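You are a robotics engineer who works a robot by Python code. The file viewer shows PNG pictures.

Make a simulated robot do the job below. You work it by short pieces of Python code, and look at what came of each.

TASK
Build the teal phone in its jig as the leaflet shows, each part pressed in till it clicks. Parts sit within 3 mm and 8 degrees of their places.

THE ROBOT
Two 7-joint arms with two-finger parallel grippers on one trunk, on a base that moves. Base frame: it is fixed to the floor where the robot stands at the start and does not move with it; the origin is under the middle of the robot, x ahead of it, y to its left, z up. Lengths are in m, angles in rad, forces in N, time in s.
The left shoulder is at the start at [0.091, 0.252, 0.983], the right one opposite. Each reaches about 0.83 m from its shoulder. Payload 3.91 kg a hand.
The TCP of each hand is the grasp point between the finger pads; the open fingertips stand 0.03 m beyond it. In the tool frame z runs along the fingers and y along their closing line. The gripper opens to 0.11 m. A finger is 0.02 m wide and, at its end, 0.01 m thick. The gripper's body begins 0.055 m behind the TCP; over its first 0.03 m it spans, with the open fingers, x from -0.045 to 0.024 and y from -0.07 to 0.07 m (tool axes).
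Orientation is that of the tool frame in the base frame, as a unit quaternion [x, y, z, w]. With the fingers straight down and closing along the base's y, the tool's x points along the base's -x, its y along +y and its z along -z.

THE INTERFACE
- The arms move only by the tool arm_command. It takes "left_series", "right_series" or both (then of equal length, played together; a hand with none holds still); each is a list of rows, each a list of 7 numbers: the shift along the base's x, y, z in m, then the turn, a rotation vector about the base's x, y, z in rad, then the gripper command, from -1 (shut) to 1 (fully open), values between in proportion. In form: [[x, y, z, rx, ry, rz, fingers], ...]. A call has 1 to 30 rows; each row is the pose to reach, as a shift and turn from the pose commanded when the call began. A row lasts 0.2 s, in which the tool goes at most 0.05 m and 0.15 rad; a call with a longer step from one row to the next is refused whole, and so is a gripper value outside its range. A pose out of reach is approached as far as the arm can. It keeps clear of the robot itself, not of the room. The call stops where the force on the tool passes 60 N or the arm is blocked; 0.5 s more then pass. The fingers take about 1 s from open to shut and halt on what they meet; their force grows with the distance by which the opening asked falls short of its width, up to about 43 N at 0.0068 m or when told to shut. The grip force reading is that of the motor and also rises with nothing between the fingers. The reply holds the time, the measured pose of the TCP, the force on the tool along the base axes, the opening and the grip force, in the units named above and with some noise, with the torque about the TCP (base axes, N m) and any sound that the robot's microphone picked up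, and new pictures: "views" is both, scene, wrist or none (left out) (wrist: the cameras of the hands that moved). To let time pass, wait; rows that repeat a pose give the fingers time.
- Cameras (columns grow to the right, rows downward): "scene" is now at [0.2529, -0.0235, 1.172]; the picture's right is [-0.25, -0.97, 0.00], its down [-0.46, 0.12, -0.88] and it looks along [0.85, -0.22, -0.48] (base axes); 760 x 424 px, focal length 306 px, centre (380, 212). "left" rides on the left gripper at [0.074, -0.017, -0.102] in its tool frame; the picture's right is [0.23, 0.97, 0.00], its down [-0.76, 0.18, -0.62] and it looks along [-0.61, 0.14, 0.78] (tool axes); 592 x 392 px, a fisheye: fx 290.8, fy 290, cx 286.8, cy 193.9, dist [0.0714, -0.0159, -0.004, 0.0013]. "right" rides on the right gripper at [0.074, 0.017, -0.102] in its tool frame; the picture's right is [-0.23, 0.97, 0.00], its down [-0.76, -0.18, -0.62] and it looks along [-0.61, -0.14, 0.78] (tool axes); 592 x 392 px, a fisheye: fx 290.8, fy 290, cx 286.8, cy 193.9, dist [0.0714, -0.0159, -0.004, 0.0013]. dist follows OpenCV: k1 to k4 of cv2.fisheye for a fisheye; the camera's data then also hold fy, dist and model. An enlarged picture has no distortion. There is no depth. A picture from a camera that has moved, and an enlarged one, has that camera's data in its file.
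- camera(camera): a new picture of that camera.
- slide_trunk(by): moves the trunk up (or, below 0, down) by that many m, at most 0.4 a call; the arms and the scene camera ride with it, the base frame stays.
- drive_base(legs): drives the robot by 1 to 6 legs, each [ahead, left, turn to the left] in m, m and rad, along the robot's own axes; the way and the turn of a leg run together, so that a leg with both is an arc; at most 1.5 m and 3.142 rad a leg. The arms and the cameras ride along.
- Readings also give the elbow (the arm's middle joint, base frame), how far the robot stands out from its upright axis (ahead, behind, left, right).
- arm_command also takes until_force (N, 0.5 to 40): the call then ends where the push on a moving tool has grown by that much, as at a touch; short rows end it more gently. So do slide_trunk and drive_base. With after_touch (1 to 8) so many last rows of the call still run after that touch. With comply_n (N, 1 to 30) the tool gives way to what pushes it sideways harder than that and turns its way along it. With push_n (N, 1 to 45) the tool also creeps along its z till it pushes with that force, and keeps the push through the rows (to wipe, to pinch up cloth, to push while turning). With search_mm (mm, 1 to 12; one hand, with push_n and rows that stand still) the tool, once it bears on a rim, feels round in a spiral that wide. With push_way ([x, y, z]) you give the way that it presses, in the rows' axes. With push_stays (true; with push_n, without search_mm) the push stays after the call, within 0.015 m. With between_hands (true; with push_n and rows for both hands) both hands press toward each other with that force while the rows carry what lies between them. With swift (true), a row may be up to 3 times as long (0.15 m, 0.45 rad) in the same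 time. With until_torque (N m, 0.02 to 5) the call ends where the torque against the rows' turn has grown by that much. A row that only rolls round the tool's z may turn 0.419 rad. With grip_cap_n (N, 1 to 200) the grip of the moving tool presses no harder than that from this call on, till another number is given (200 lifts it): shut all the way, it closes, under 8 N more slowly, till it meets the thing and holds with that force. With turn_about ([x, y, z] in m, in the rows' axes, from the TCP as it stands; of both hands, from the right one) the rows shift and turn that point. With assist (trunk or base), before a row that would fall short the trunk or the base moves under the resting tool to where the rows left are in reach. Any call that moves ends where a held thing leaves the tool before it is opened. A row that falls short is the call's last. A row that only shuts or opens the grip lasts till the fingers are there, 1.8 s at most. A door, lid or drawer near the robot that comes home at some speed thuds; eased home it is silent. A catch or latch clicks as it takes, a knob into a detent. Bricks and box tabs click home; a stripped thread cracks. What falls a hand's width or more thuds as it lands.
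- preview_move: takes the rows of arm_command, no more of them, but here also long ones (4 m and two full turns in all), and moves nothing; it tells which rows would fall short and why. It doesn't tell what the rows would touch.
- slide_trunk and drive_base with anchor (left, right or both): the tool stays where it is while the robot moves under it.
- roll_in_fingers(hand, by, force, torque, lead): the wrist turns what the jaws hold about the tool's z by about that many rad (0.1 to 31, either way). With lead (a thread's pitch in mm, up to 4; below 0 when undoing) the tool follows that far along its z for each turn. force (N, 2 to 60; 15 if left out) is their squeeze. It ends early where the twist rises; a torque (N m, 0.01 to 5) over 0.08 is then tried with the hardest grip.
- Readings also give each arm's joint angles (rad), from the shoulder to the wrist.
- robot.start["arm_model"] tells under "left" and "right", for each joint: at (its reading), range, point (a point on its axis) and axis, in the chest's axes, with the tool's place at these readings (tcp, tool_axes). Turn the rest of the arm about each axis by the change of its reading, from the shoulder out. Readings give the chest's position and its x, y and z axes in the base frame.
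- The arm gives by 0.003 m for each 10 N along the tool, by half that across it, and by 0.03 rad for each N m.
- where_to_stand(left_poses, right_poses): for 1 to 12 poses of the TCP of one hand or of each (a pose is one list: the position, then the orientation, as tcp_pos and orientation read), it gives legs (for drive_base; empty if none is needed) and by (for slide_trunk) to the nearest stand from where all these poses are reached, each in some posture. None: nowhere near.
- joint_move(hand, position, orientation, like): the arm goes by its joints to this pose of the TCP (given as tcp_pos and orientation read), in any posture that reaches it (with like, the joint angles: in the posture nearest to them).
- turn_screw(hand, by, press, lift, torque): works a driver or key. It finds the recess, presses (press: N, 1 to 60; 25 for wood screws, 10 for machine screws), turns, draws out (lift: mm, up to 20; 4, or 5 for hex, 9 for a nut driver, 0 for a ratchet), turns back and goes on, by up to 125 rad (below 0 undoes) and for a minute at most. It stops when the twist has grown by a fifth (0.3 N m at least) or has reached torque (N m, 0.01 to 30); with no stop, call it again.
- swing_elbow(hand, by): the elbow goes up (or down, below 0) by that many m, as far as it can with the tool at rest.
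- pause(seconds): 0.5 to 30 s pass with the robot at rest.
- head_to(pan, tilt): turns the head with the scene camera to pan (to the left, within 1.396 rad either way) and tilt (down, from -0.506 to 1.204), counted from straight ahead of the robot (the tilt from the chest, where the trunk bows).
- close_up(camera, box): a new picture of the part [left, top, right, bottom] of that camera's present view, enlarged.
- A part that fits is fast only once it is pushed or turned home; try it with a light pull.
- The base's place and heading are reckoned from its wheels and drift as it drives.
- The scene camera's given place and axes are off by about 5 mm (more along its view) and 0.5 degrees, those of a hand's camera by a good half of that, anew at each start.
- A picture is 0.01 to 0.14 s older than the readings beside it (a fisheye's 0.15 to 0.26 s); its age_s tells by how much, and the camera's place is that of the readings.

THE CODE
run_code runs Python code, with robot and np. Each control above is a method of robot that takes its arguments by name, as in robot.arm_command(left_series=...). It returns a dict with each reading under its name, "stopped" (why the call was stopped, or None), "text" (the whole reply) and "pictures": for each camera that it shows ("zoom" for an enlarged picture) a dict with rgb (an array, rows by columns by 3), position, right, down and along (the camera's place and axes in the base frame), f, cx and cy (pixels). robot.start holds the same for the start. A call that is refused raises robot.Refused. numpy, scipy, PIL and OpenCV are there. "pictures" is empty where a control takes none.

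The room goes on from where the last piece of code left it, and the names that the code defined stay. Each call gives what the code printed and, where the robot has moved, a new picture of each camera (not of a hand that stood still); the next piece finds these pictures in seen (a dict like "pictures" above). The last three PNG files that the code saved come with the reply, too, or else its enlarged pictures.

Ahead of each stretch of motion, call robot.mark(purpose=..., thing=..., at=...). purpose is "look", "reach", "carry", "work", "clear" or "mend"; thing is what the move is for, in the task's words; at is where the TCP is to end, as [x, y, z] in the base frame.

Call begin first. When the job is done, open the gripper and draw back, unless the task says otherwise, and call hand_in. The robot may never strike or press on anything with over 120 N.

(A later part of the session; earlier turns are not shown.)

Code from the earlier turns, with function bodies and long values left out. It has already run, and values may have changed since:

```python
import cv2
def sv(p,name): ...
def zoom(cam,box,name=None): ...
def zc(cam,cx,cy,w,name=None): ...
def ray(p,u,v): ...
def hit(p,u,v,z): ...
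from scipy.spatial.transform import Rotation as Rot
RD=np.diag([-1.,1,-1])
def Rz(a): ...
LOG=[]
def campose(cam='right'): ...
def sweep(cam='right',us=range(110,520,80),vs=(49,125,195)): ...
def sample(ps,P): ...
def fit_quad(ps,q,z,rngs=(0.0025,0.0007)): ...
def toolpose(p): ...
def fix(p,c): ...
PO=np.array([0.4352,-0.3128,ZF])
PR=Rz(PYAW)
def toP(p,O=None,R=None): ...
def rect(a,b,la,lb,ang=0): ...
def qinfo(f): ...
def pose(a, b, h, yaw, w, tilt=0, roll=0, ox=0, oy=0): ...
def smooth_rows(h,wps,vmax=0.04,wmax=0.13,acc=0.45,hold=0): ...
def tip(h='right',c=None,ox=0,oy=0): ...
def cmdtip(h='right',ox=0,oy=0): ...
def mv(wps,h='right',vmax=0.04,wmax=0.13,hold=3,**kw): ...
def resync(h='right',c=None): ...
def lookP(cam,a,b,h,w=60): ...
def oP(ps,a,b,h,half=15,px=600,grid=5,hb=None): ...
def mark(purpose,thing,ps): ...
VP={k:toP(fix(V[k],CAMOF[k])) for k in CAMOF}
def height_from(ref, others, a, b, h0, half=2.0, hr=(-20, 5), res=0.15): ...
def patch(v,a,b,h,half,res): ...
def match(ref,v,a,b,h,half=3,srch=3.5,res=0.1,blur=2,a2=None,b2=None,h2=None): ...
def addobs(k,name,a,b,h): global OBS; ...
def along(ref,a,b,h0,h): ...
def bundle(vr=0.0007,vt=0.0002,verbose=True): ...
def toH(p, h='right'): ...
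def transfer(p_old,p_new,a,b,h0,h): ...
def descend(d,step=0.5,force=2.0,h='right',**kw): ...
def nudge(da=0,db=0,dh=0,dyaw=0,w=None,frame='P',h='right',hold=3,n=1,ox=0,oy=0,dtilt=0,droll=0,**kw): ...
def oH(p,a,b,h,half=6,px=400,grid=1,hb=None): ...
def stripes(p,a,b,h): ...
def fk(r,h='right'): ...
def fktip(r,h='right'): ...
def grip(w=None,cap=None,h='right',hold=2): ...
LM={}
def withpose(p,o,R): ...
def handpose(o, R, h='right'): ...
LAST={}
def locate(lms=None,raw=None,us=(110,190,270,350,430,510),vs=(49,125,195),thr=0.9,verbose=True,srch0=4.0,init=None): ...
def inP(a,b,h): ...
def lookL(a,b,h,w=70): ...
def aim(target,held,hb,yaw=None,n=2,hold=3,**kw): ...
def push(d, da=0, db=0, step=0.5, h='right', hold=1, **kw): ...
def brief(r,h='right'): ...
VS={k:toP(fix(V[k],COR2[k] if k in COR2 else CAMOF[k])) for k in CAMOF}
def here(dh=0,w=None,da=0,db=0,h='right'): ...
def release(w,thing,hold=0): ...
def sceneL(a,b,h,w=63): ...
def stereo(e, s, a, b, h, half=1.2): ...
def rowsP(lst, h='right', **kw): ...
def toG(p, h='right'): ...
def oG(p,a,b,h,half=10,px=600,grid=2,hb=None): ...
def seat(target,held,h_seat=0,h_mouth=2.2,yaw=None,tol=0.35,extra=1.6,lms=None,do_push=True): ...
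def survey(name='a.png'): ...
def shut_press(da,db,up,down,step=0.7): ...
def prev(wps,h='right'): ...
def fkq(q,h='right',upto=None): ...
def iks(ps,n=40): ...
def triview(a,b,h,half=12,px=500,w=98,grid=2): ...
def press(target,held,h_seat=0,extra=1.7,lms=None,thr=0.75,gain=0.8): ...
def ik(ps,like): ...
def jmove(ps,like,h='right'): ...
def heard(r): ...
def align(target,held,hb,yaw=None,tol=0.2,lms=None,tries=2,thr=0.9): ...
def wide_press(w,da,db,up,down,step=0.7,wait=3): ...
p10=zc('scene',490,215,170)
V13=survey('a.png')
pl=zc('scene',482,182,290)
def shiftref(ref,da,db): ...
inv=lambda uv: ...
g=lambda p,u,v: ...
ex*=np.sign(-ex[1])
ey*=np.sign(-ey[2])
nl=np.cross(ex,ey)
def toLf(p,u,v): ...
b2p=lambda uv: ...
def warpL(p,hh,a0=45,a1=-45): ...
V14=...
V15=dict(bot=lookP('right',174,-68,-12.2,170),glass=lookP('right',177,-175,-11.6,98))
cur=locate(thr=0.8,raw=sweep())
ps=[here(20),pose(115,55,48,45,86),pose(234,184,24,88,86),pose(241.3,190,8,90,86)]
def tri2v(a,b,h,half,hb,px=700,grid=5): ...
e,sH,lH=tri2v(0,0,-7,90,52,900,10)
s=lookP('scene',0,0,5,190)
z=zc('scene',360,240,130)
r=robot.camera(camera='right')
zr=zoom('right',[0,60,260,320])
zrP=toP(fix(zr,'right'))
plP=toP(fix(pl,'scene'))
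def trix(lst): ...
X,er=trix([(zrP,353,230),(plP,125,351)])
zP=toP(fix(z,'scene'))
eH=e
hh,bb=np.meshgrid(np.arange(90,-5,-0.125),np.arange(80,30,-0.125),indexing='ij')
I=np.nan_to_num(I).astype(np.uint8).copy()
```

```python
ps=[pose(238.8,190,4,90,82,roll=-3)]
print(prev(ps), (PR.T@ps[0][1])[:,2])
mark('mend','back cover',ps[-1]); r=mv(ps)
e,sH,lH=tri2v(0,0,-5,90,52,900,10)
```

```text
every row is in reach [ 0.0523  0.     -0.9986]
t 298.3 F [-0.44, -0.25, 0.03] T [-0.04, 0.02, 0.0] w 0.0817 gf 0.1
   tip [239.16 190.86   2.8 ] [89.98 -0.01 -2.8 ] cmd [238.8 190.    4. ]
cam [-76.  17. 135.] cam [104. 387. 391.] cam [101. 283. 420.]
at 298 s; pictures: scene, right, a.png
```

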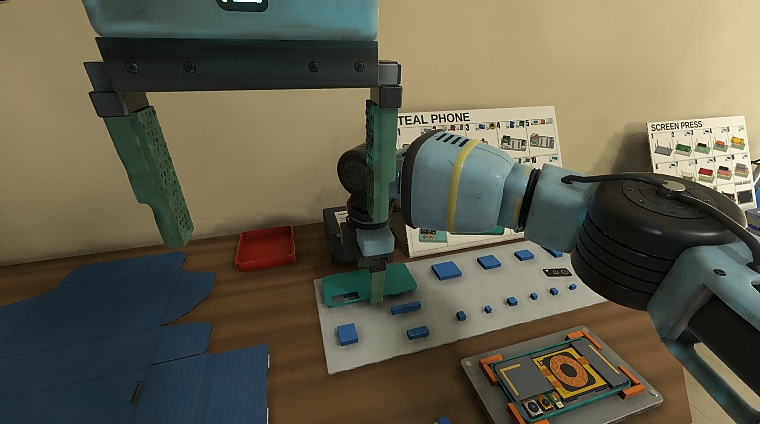

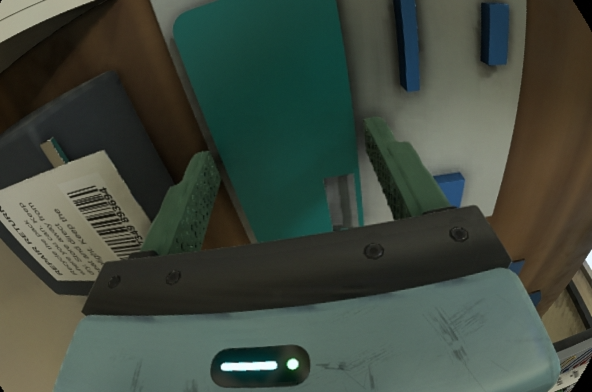

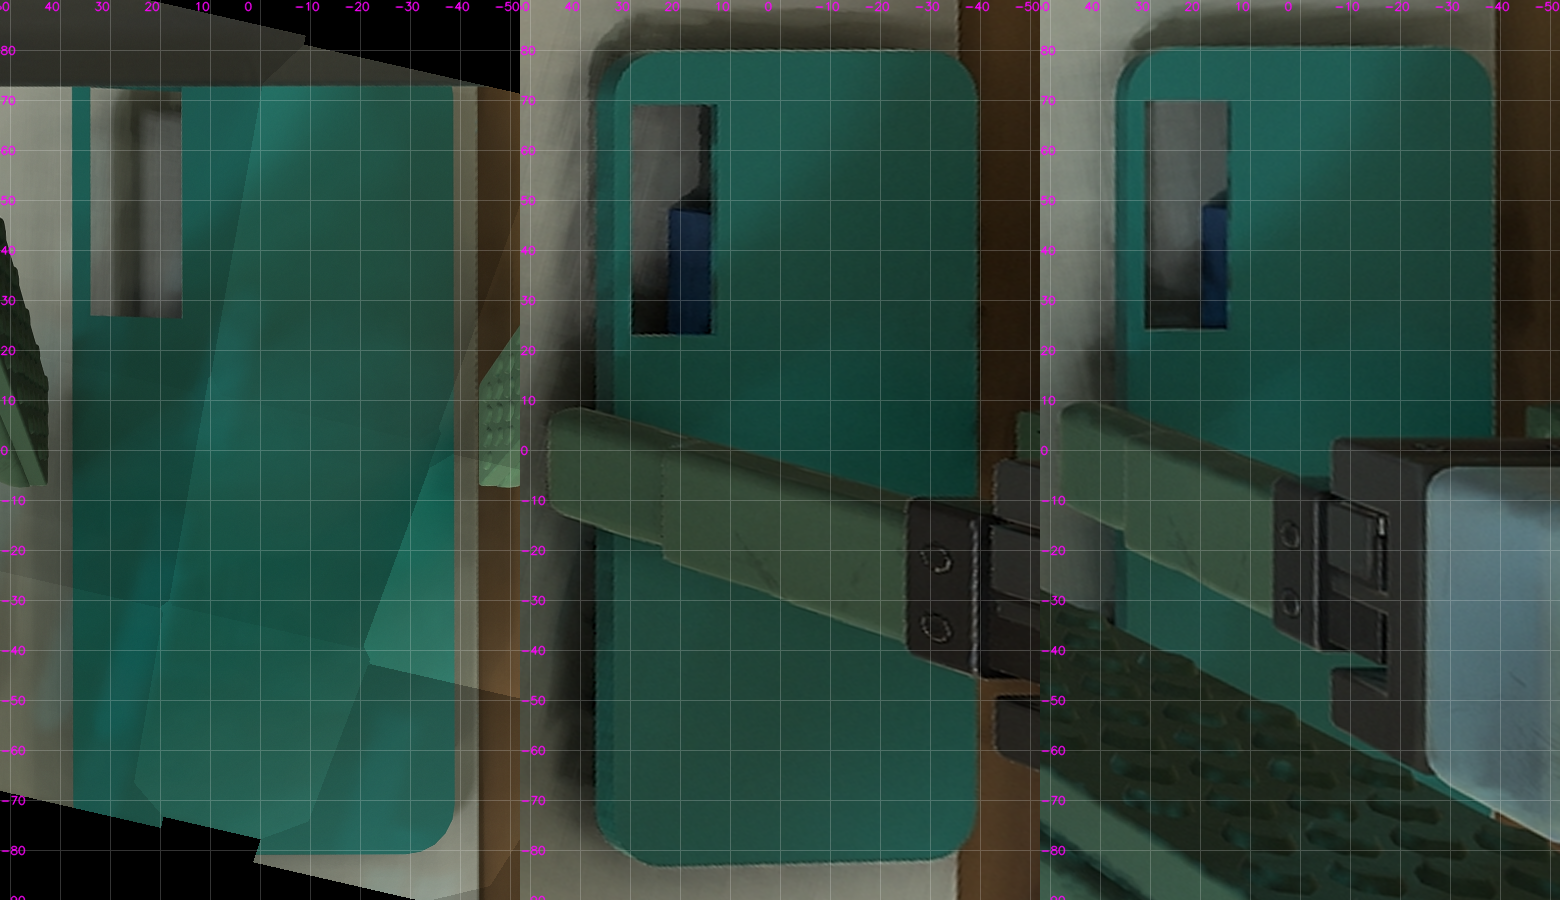

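```python
mark('reach','back cover',here(-7.6))
r=rowsP([(0,0,-2.5,None),(0,0,-5,None),(0,0,-7.6,None)]+[(0,0,-7.6,None)]*2,until_force=3)
def levelview(hh,half=30,hb=52,px=300,a=0,grid=5):
    c=campose(); t_,R_=toolpose(c); OH=t_+R_@[0,0,0.03]; RH=Rz(Rot.from_matrix(R_@RD.T).as_euler('ZYX',degrees=True)[0]); X=PR.T@(OH+RH@np.array([a,0,hh])/1e3-PO)*1e3
    e=[toP(fix(p,'right'),OH,RH) for p in sweep()]
    s=lookP('scene',*X,100); l=lookP('left',*X,90)
    sH=toP(fix(s['raw'],'scene'),OH,RH); lH=toP(fix(l['raw'],'left'),OH,RH)
    for p in (e[0],sH,lH): print('cam',(p['position']*1e3).round(0),end=' ')
    print(); sv(np.vstack([oP(p,a,0,hh,half,px,grid,hb) for p in (e,sH,lH)]),'a.png'); return e,sH,lH
e,sH,lH=levelview(4.5,17,52,340,18)
```

```text
t 299.6 F [-0.06, 0.11, 0.15] T [-0.02, -0.02, -0.04] w 0.0817 gf 0.1
   fk [239.47 189.44  -4.2 ] [89.84 -0.01 -2.82] cmd [238.8 190.   -3.6]
cam [-76.  24. 134.] cam [104. 405. 379.] cam [101. 303. 414.]
at 300 s; pictures: scene, right, a.png
```

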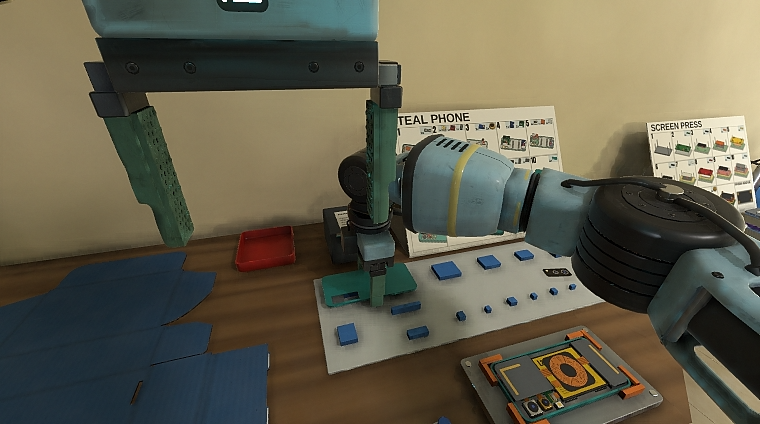

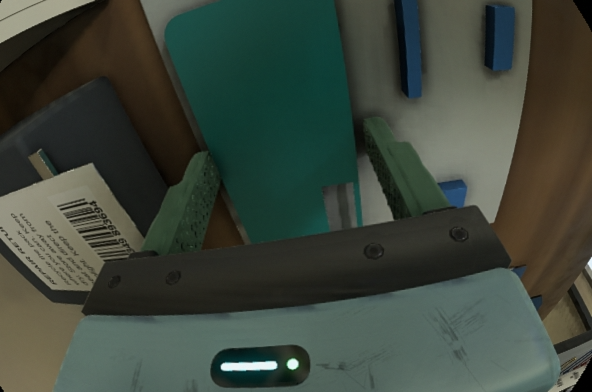

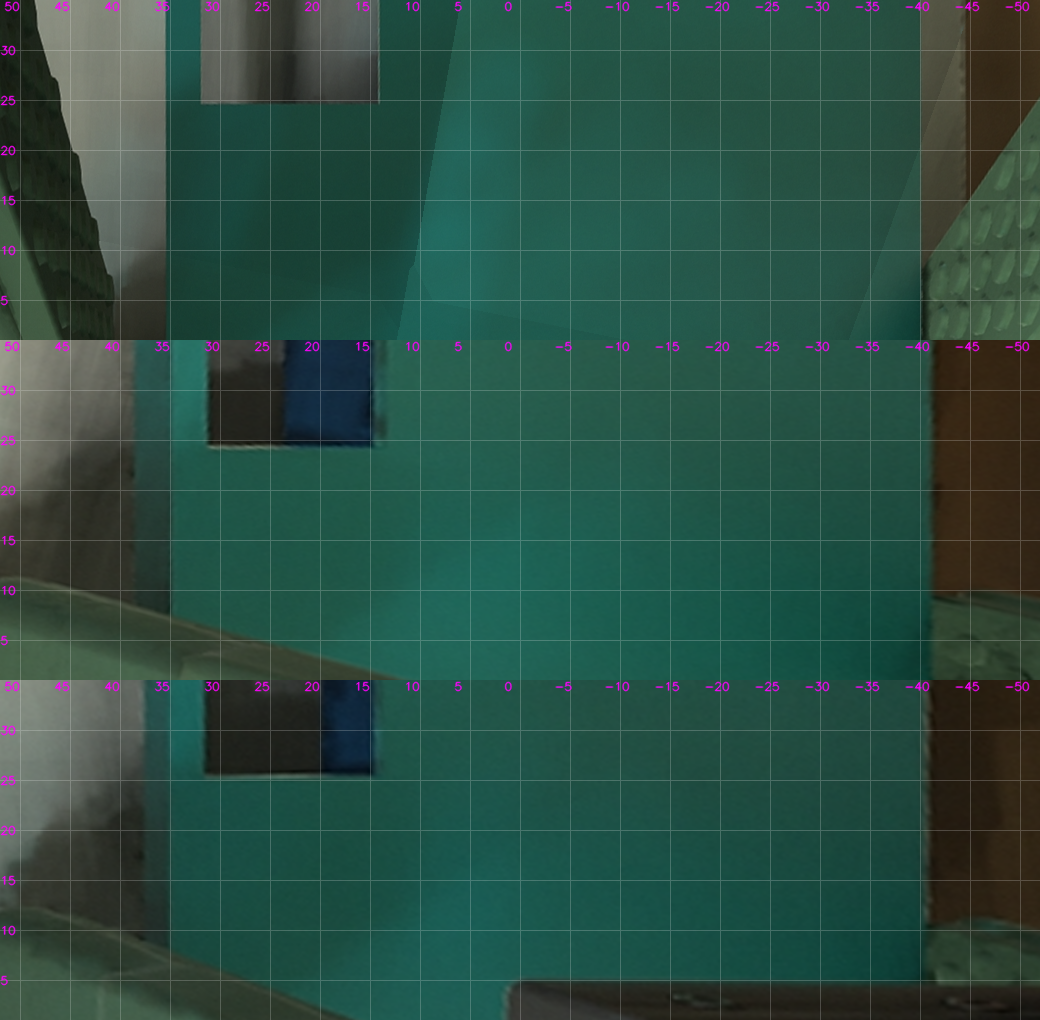

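```python
r=mv([here(0,78,da=-0.7),pose(237.3,190,-2.2,90,78,roll=0)],hold=2)
e,sH,lH=levelview(2.8,17,52,340,18)
```

```text
t 300.8 F [-0.71, -0.04, -0.3] T [0.01, -0.01, 0.03] w 0.0779 gf 0.0
   tip [237.77 190.34  -2.77] [89.92  0.02  0.15] cmd [237.3 190.   -2.2]
cam [-76.  17. 135.] cam [104. 404. 377.] cam [101. 302. 411.]
at 301 s; pictures: scene, right, a.png
```

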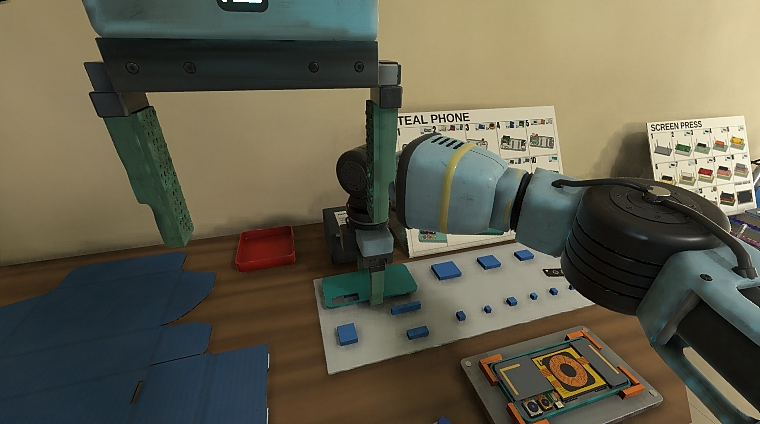

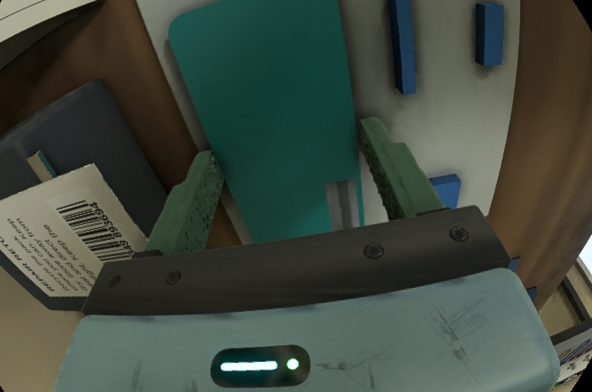

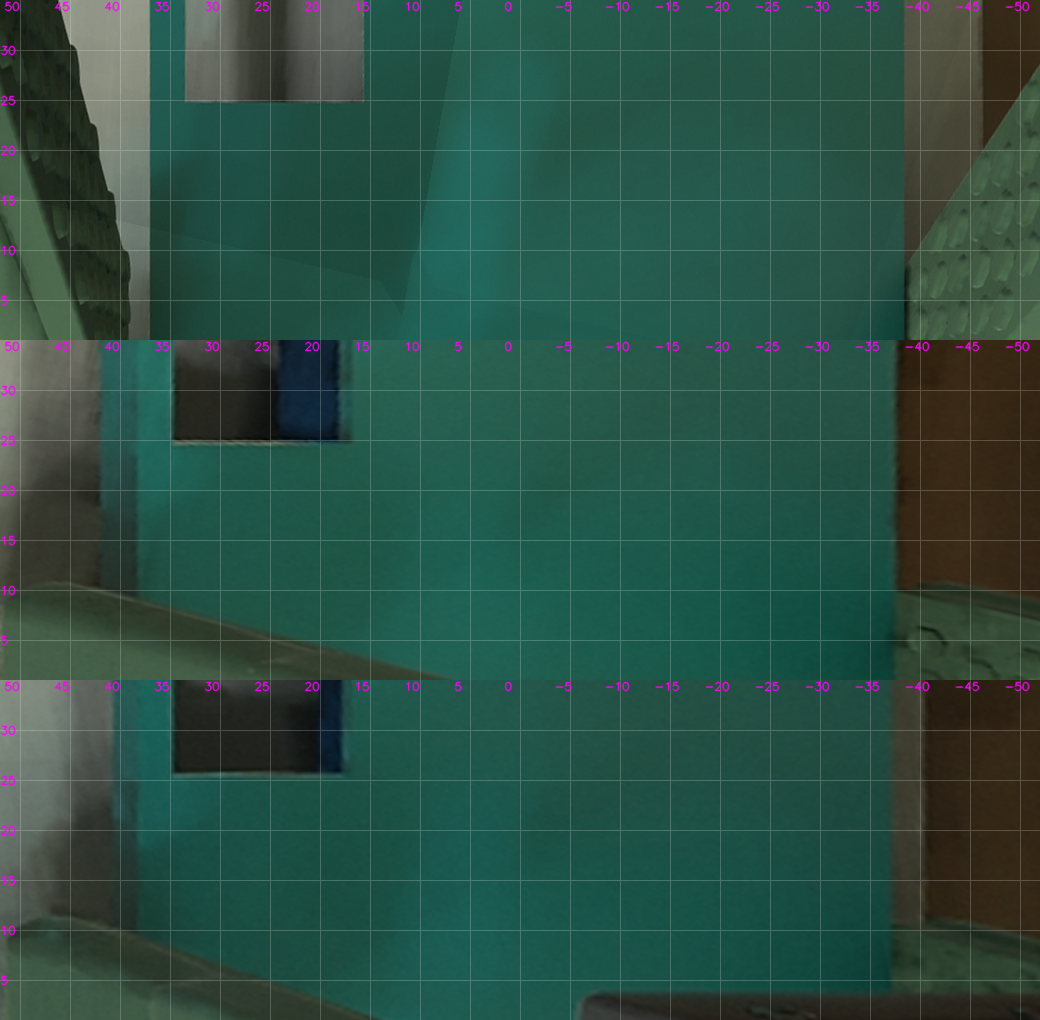

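```python
r=rowsP([(0,0,-1.2,None),(0,0,-1.2,None),(0,0,-1.2,0),(0,0,-1.2,0),(0,0,-1.2,0)],grip_cap_n=15)
e,sH,lH=tri2v(0,0,2.8,90,52,900,10)
```

```text
t 302.1 F [-0.16, -0.12, -0.14] T [0.01, 0.03, 0.0] w 0.0752 gf 12.6
   fk [237.73 190.4   -4.3 ] [89.87 -0.01  0.08] cmd [237.3 190.   -3.4]
cam [-76.  17. 135.] cam [103. 404. 377.] cam [100. 302. 412.]
at 302 s; pictures: scene, a.png
```

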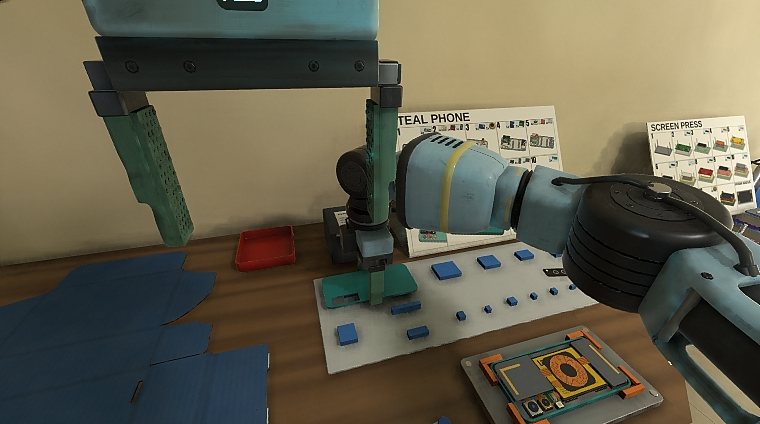

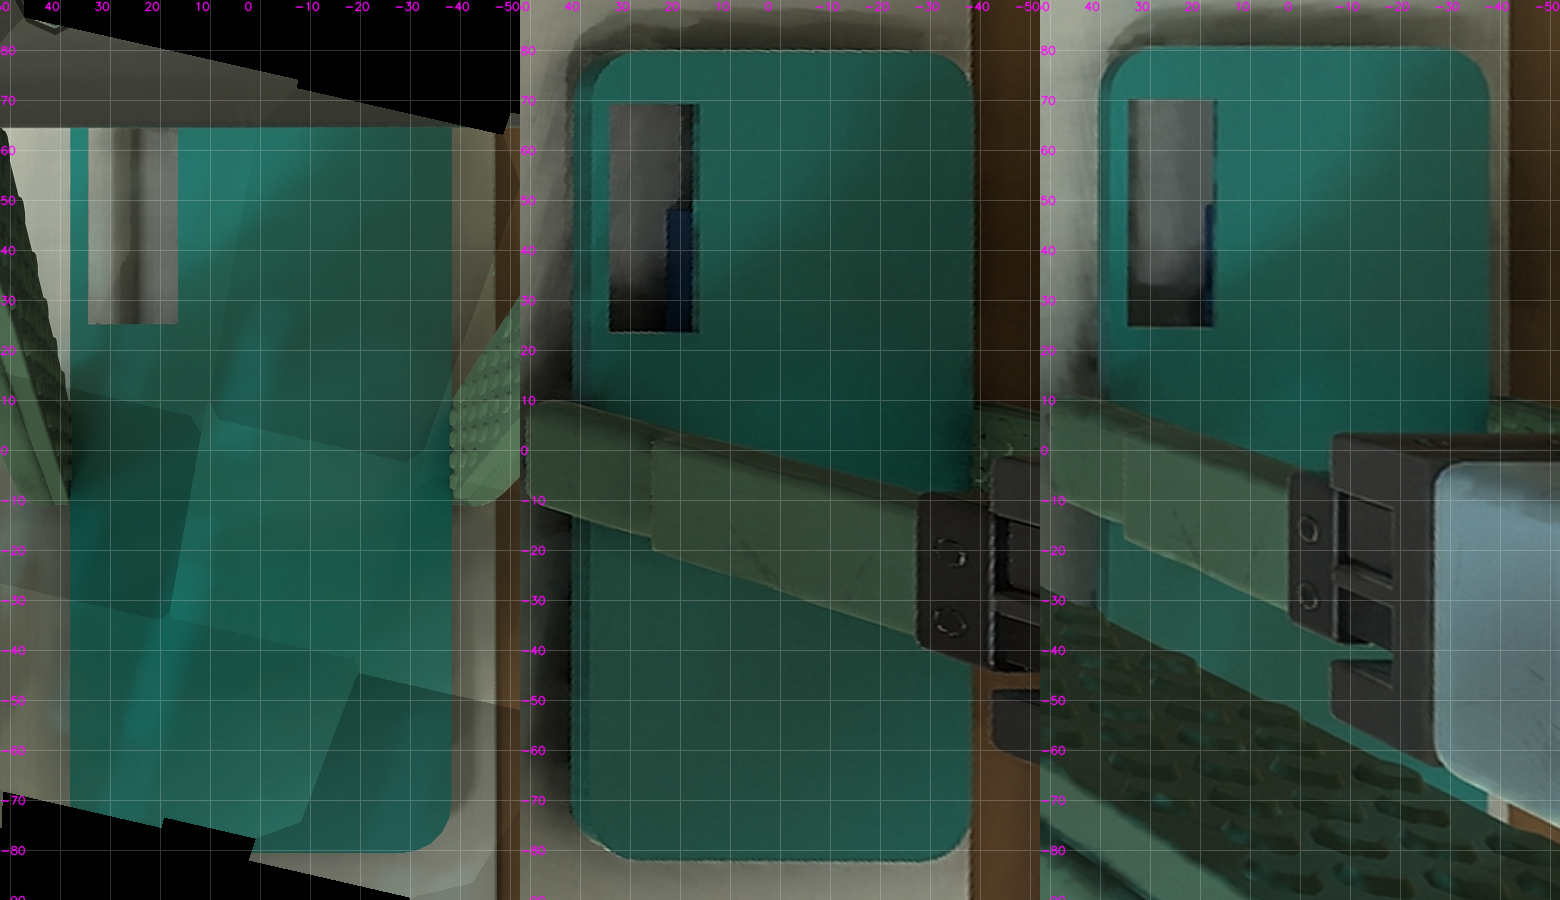

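```python
ps=[here(12,da=-3),here(30,da=-22,db=-14),pose(110,90,45,90,0),pose(6,5,30,90,0),pose(1.6,0.6,15,90,0)]
print(prev(ps))
mark('carry','back cover',ps[-1]); r=mv(ps)
LMj={k:v for k,v in LM.items() if k[:2] in ('pi','oc','oe')}; LMall=LM; LM=dict(LMj)
cur=locate(thr=0.8,raw=sweep(us=range(70,560,80),vs=(49,125,195,250))); print(LAST['used'])
sv(oP(cur,0,0,6,60,780,10,112),'a.png'); sv(oH(LAST['raw'],0,0,3.8,90,900,10,52),'b.png')
```

```text
every row is in reach
t 305.2 F [-0.14, 0.26, -0.2] T [-0.01, 0.0, -0.02] w 0.0752 gf 12.3
   tip [ 1.35 -0.23 14.55] [89.91  0.12 -0.04] cmd [ 1.6  0.6 15. ]
Traceback (most recent call last):
  File "code155", line 5, in <module>
    cur=locate(thr=0.8,raw=sweep(us=range(70,560,80),vs=(49,125,195,250))); print(LAST['used'])
                           ~~~~~^^^^^^^^^^^^^^^^^^^^^^^^^^^^^^^^^^^^^^^^^
  File "code13", line 5, in sweep
    return [zoom(cam,[u-49,v-49,u+49,v+49]) for u in us for v in vs]
            ~~~~^^^^^^^^^^^^^^^^^^^^^^^^^^^
  File "code1", line 7, in zoom
    r=robot.close_up(camera=cam,box=box)
Refused: 599 is not a number from 0 to 592
at 305 s; pictures: scene, right, 2269_zoom.png, 2270_zoom.png, 2271_zoom.png
```

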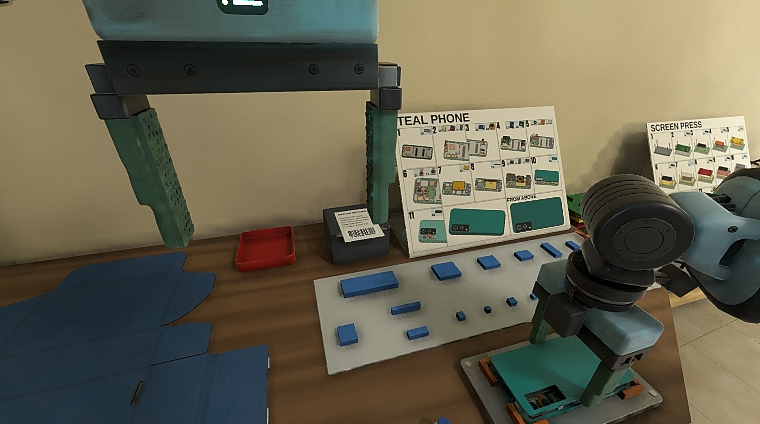

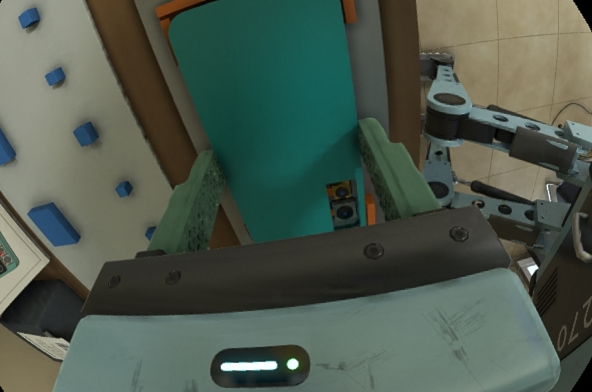

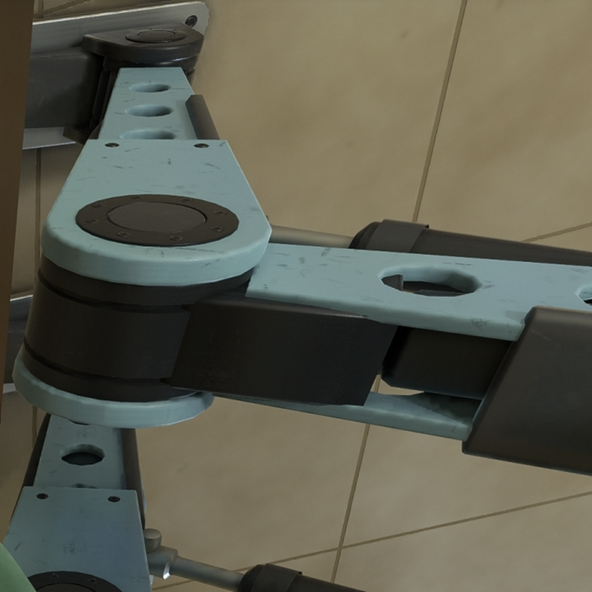

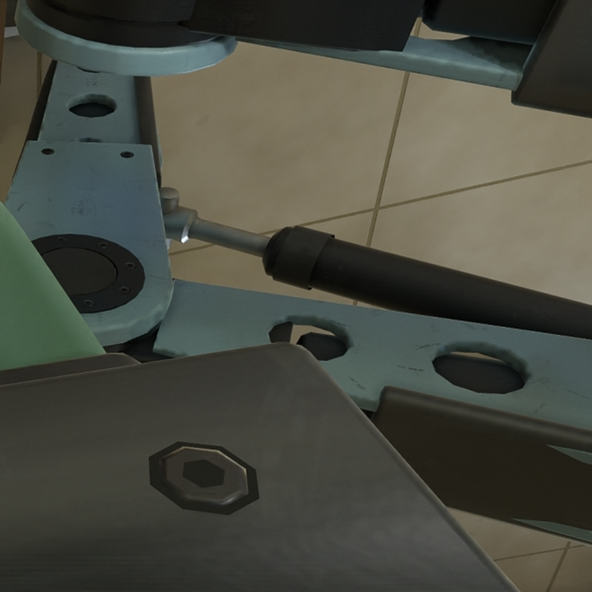

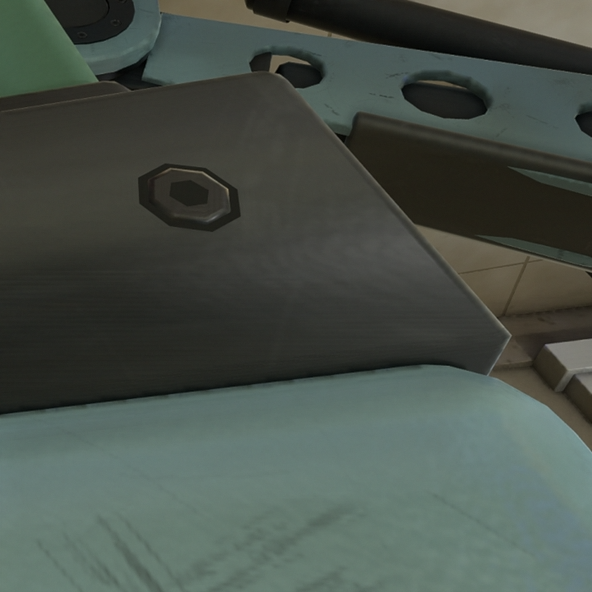

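```python
LM=dict(LMj); LM.update({k:LMall[k] for k in ('cam0','cam1','fl')})
sw2=lambda: sweep(us=(190,270,350),vs=(49,125,195))
cur=locate(thr=0.75,raw=sw2()); print(LAST['used'])
sv(oP(cur,0,0,6,55,780,5,100),'a.png'); sv(oH(LAST['raw'],0,0,4,90,900,10,52),'b.png')
s=lookP('scene',0,10,8,190); l=lookP('left',0,10,8,150); sv(np.hstack([s['rgb'],cv2.resize(l['rgb'],(424,424))]),'c.png')
```

```text
located 3 med err 0.023 max 0.03 tip [ 1.09 -0.6  14.82] [89.79  0.07  0.01] tip-cmd [-0.51 -1.2  -0.18]
{'oc1': np.float64(0.01), 'cam0': np.float64(0.02), 'cam1': np.float64(0.03)}
at 305 s; pictures: a.png, b.png, c.png
```

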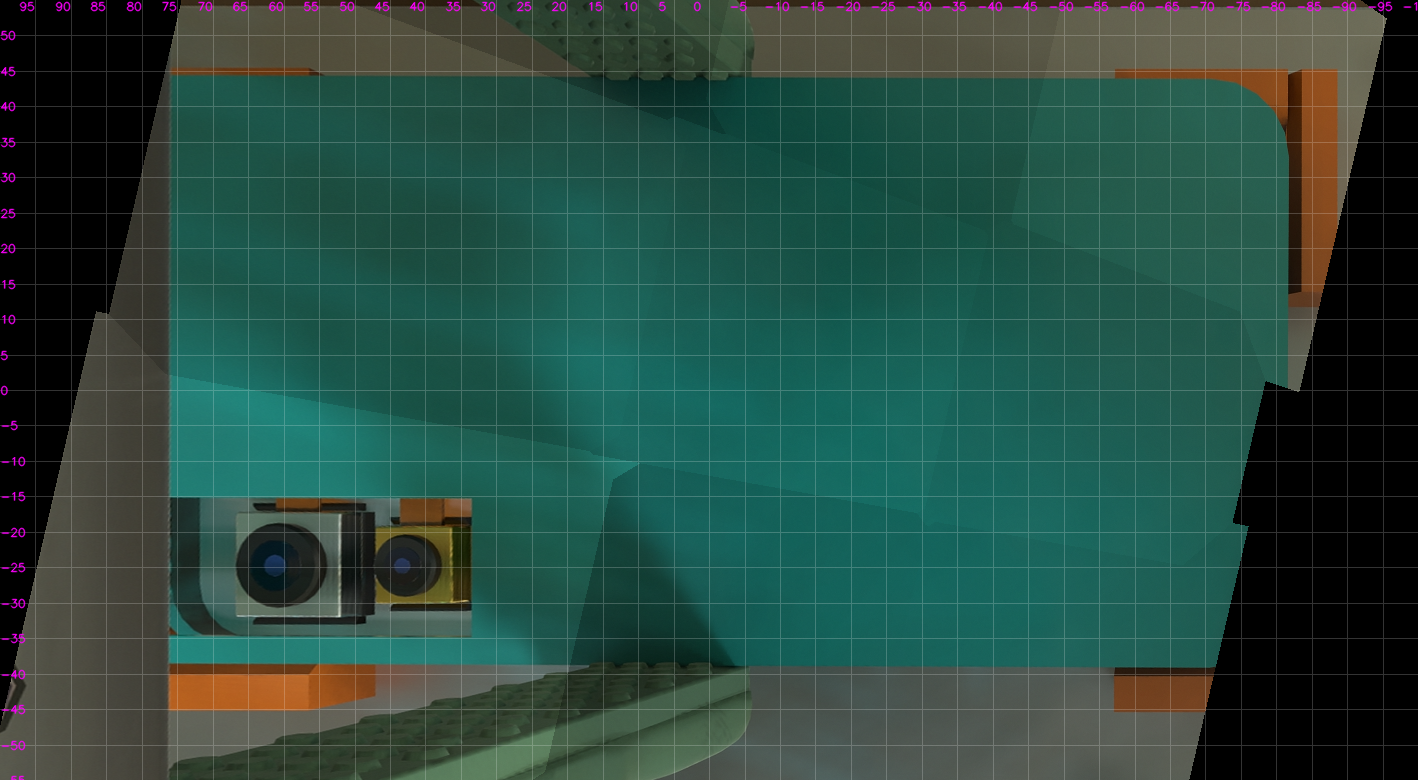

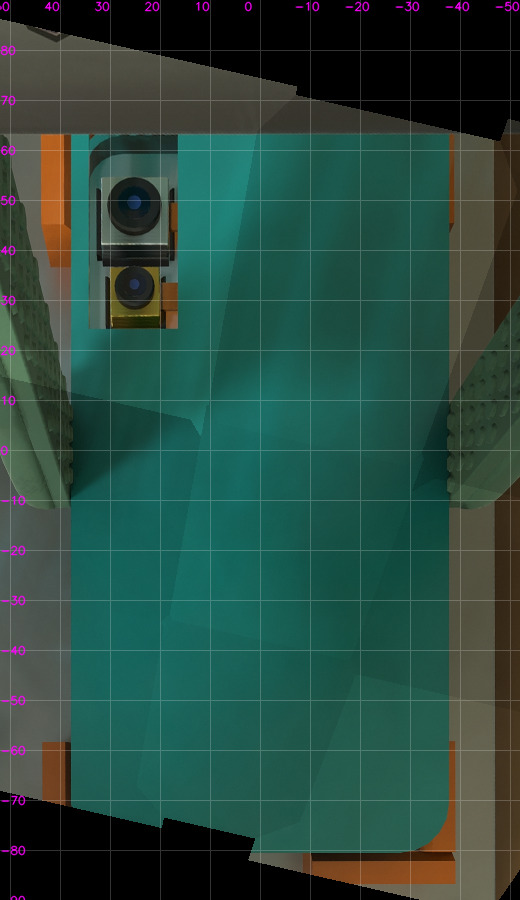

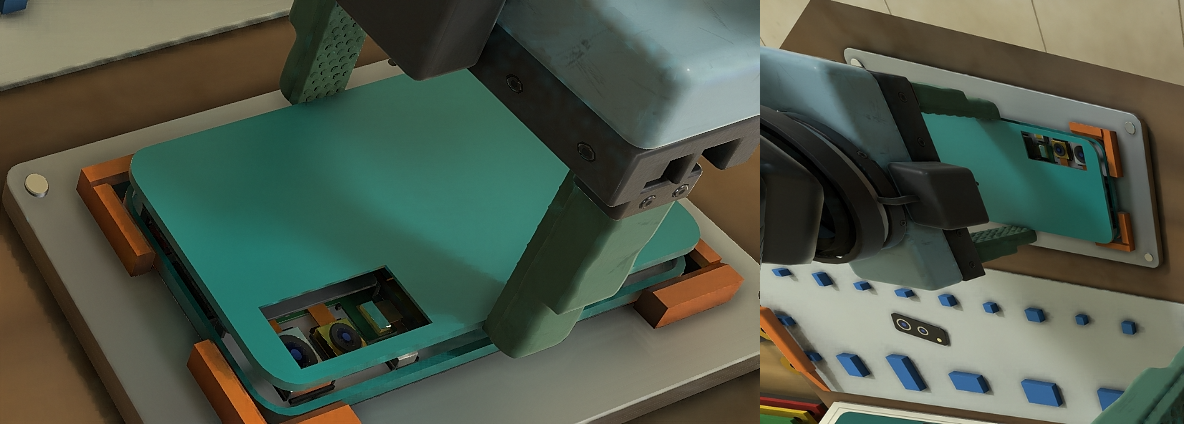

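```python
REF6=cur
LM.update(oe1=(REF6,45.1,-57.3,6,1.2),oe2=(REF6,-45.2,-57.2,6,1.5),oc1=(REF6,45.1,-88.6,6,1.5),oe3=(REF6,-45.0,56.3,6,1.5))
HELD=(0.25,0,0.4); TG=(0.22,-0.45)
r=aim(TG,HELD,7.0,90.0,n=3)
cur=locate(thr=0.75,raw=sw2()); print(LAST['used'],inP(*HELD))
sv(oP(cur,0,0,6,55,780,5,100),'a.png')
s=lookP('scene',0,10,8,190); sv(s['rgb'],'c.png')
```

```text
step [-0.87 -0.1  -8.22] 0.21
t 306.5 F [-0.02, -0.32, 0.04] T [0.0, 0.01, 0.0] w 0.0752 gf 11.8
   tip [ 2.35 -0.8   6.75] [90.4   0.09  0.11] cmd [0.73 0.5  6.78]
located 6 med err 0.076 max 0.22 tip [ 0.63 -0.28  6.98] [90.31  0.32  0.2 ] tip-cmd [-0.1  -0.78  0.2 ]
{'oc1': np.float64(0.04), 'oe1': np.float64(0.11), 'oe2': np.float64(0.03), 'oe3': np.float64(0.22), 'cam0': np.float64(0.04), 'cam1': np.float64(0.13)} [ 0.6341 -0.0279  7.3762]
at 307 s; pictures: scene, right, a.png, c.png
```

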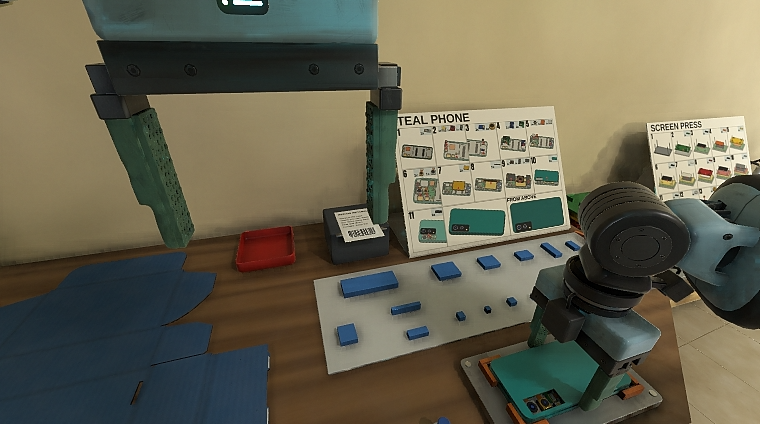

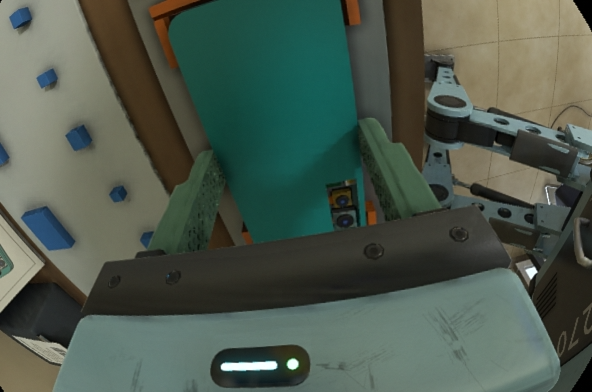

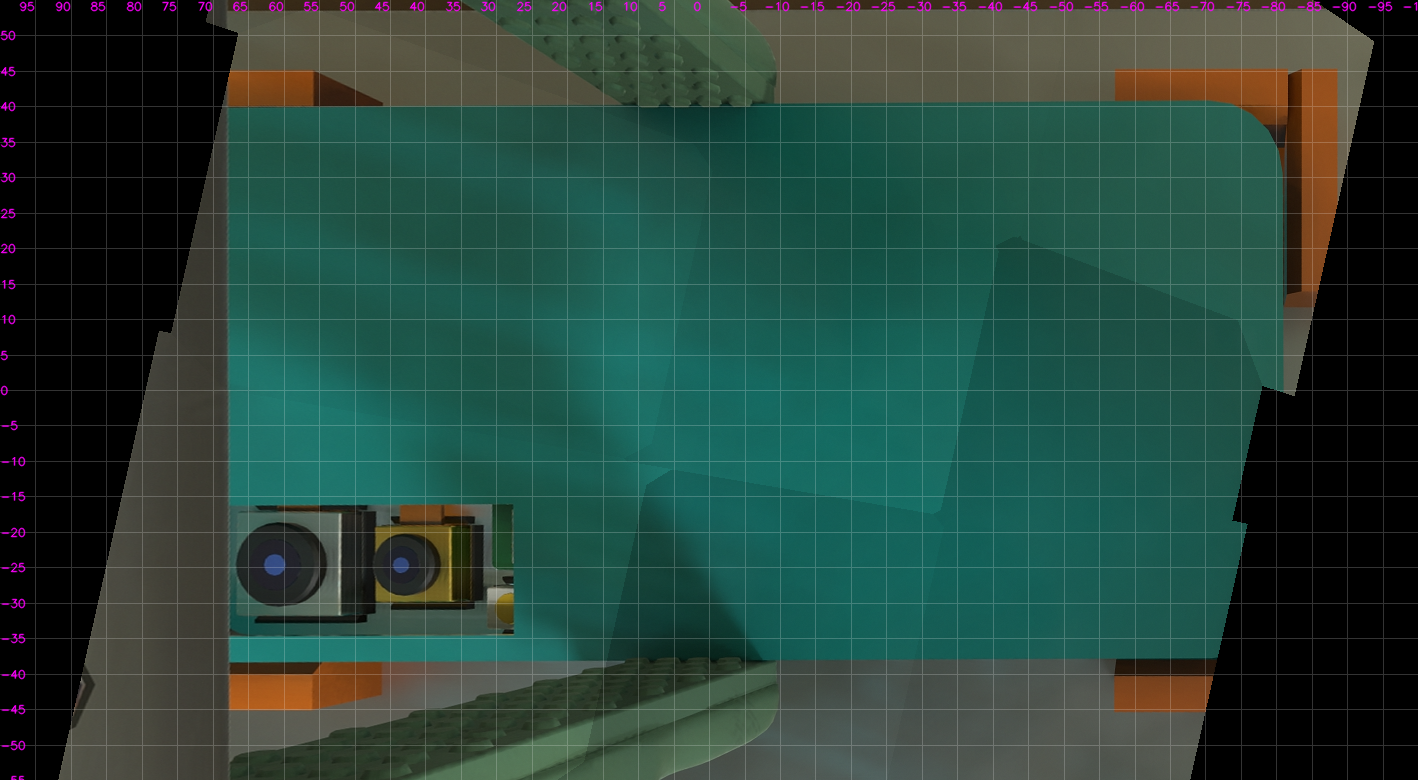

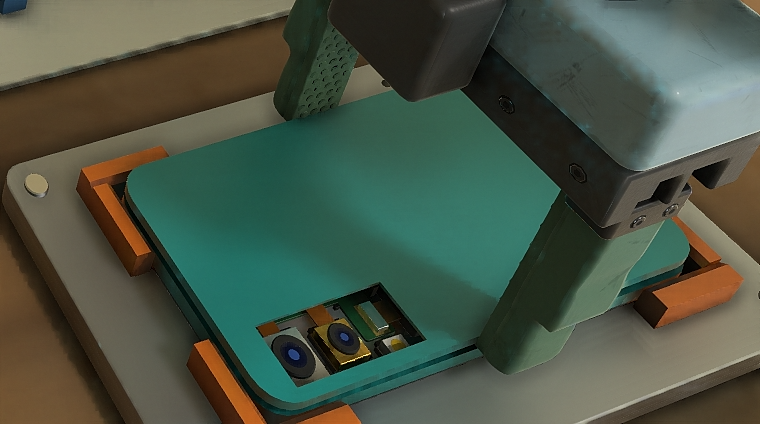

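```python
r=nudge(-0.4,-0.5,-2.4,dyaw=-0.2,n=4)
cur=locate(thr=0.75,raw=sw2()); print(LAST['used'],inP(*HELD))
s=lookP('scene',0,10,8,190); sv(s['rgb'],'c.png')
```

```text
t 308.0 F [0.13, 0.14, 2.3] T [0.01, 0.06, 0.0] w 0.0752 gf 12.2
   tip [ 0.96 -0.54  4.25] [89.86  0.07  0.19] cmd [0.33 0.   4.38]
located 5 med err 0.055 max 0.13 tip [-0.14 -1.17  5.22] [89.77  0.14  0.19] tip-cmd [-0.47 -1.17  0.84]
{'oc1': np.float64(0.03), 'oe2': np.float64(0.05), 'oe3': np.float64(0.12), 'cam0': np.float64(0.06), 'cam1': np.float64(0.13)} [-0.1368 -0.9204  5.6184]
at 308 s; pictures: scene, c.png
```

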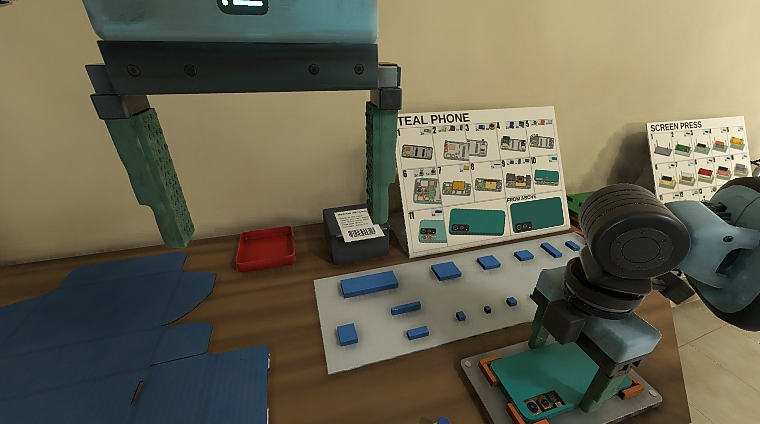

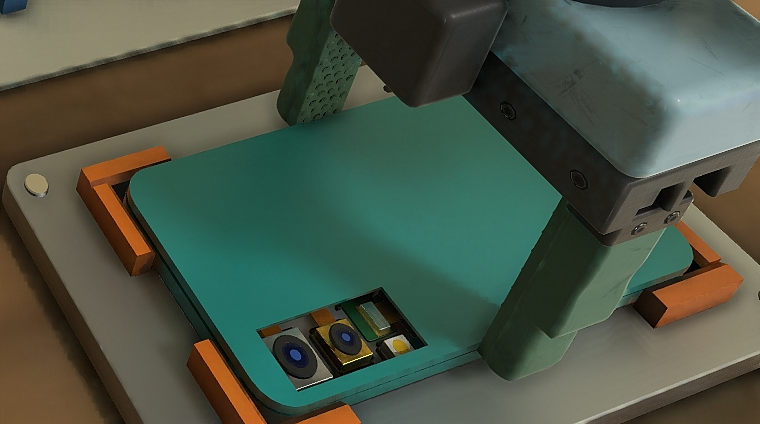

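```python
mark('work','back cover',here(-3.6))
r=rowsP([(0.25,0.35,-3.6*(i+1)/6,None) for i in range(6)]+[(0.25,0.35,-3.6,None)]*3); print(heard(r))
cur=locate(thr=0.75,raw=sw2()); print(LAST['used'],inP(*HELD))
s=lookP('scene',0,10,8,190); sv(s['rgb'],'c.png')
```

```text
t 309.9 F [-0.6, -1.24, 9.39] T [-0.06, 0.16, 0.02] w 0.0752 gf 12.3
   > heard: snap
   fk [0.55 0.56 5.78] [89.96  0.05  0.01] cmd [0.58 0.35 0.78]
True
located 5 med err 0.078 max 0.25 tip [ 0.02 -0.59  4.07] [89.75  0.28  0.23] tip-cmd [-0.56 -0.94  3.29]
{'oc1': np.float64(0.06), 'oe2': np.float64(0.08), 'oe3': np.float64(0.25), 'cam0': np.float64(0.07), 'cam1': np.float64(0.19)} [ 0.0185 -0.3346  4.4694]
at 310 s; pictures: scene, c.png
```

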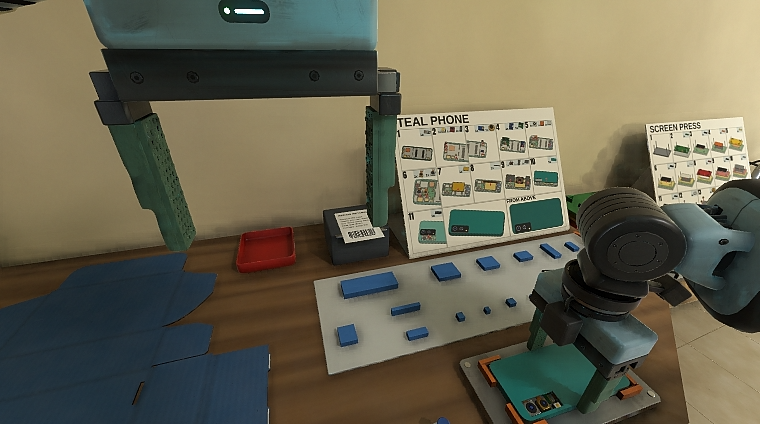

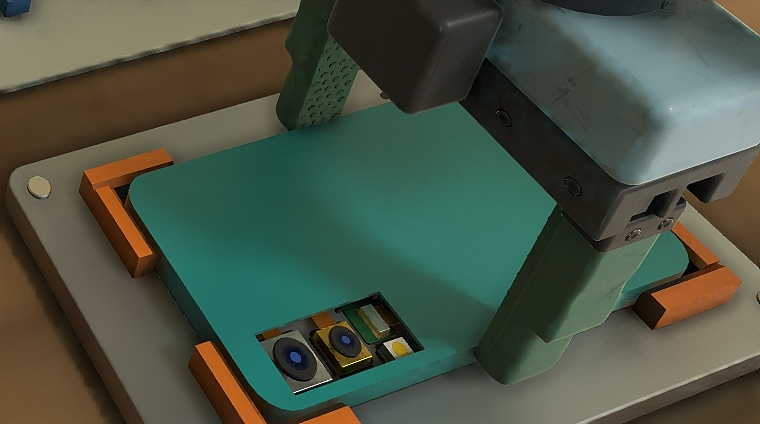

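```python
ims=[]
l=lookP('left',177,-175,-11.6,50)
for p in (V14['glass'],V15['glass'],l):
    q=fit_quad(p,rect(177,-174,22,50,-13),-0.0116,rngs=(0.003,0.0007)); print(None if q is None else qinfo(q),(p['position']*1e3).round(0)); ims.append(oP(p,177,-175,-11.6,32,512,5))
sv(np.hstack(ims),'a.png')
# leaflet: top view, rectified
def rectL(p,c,wd,ht,res):
    x,y=np.meshgrid(np.arange(-wd/2,wd/2,res)+c[0],np.arange(-ht/2,ht/2,res)+c[1]); D=nl+x[...,None]/1e3*ex+y[...,None]/1e3*ey; z=D@np.array(p['along'])
    return cv2.remap(p['rgb'],(p['cx']+p['f']*(D@np.array(p['right']))/z).astype(np.float32),(p['cy']+p['f']*(D@np.array(p['down']))/z).astype(np.float32),cv2.INTER_CUBIC)
I=rectL(p10,toLf(p10,592,210),300,160,0.2); sv(np.clip(I*1.5,0,255).astype(np.uint8),'b.png')
I=rectL(p10,toLf(p10,110,280),150,150,0.2); sv(np.clip(I*1.5,0,255).astype(np.uint8),'c.png')
```

```text
None [ 177. -131.  130.]
(array([ 178.34, -172.4 ]), array([50.59, 22.04, 49.8 , 22.1 ]), -13.09) [160. -39. 130.]
(array([ 178.33, -172.79]), array([44.44, 23.06, 50.84, 24.47]), -17.06) [-65. 292. 409.]
at 310 s; pictures: a.png, b.png, c.png
```

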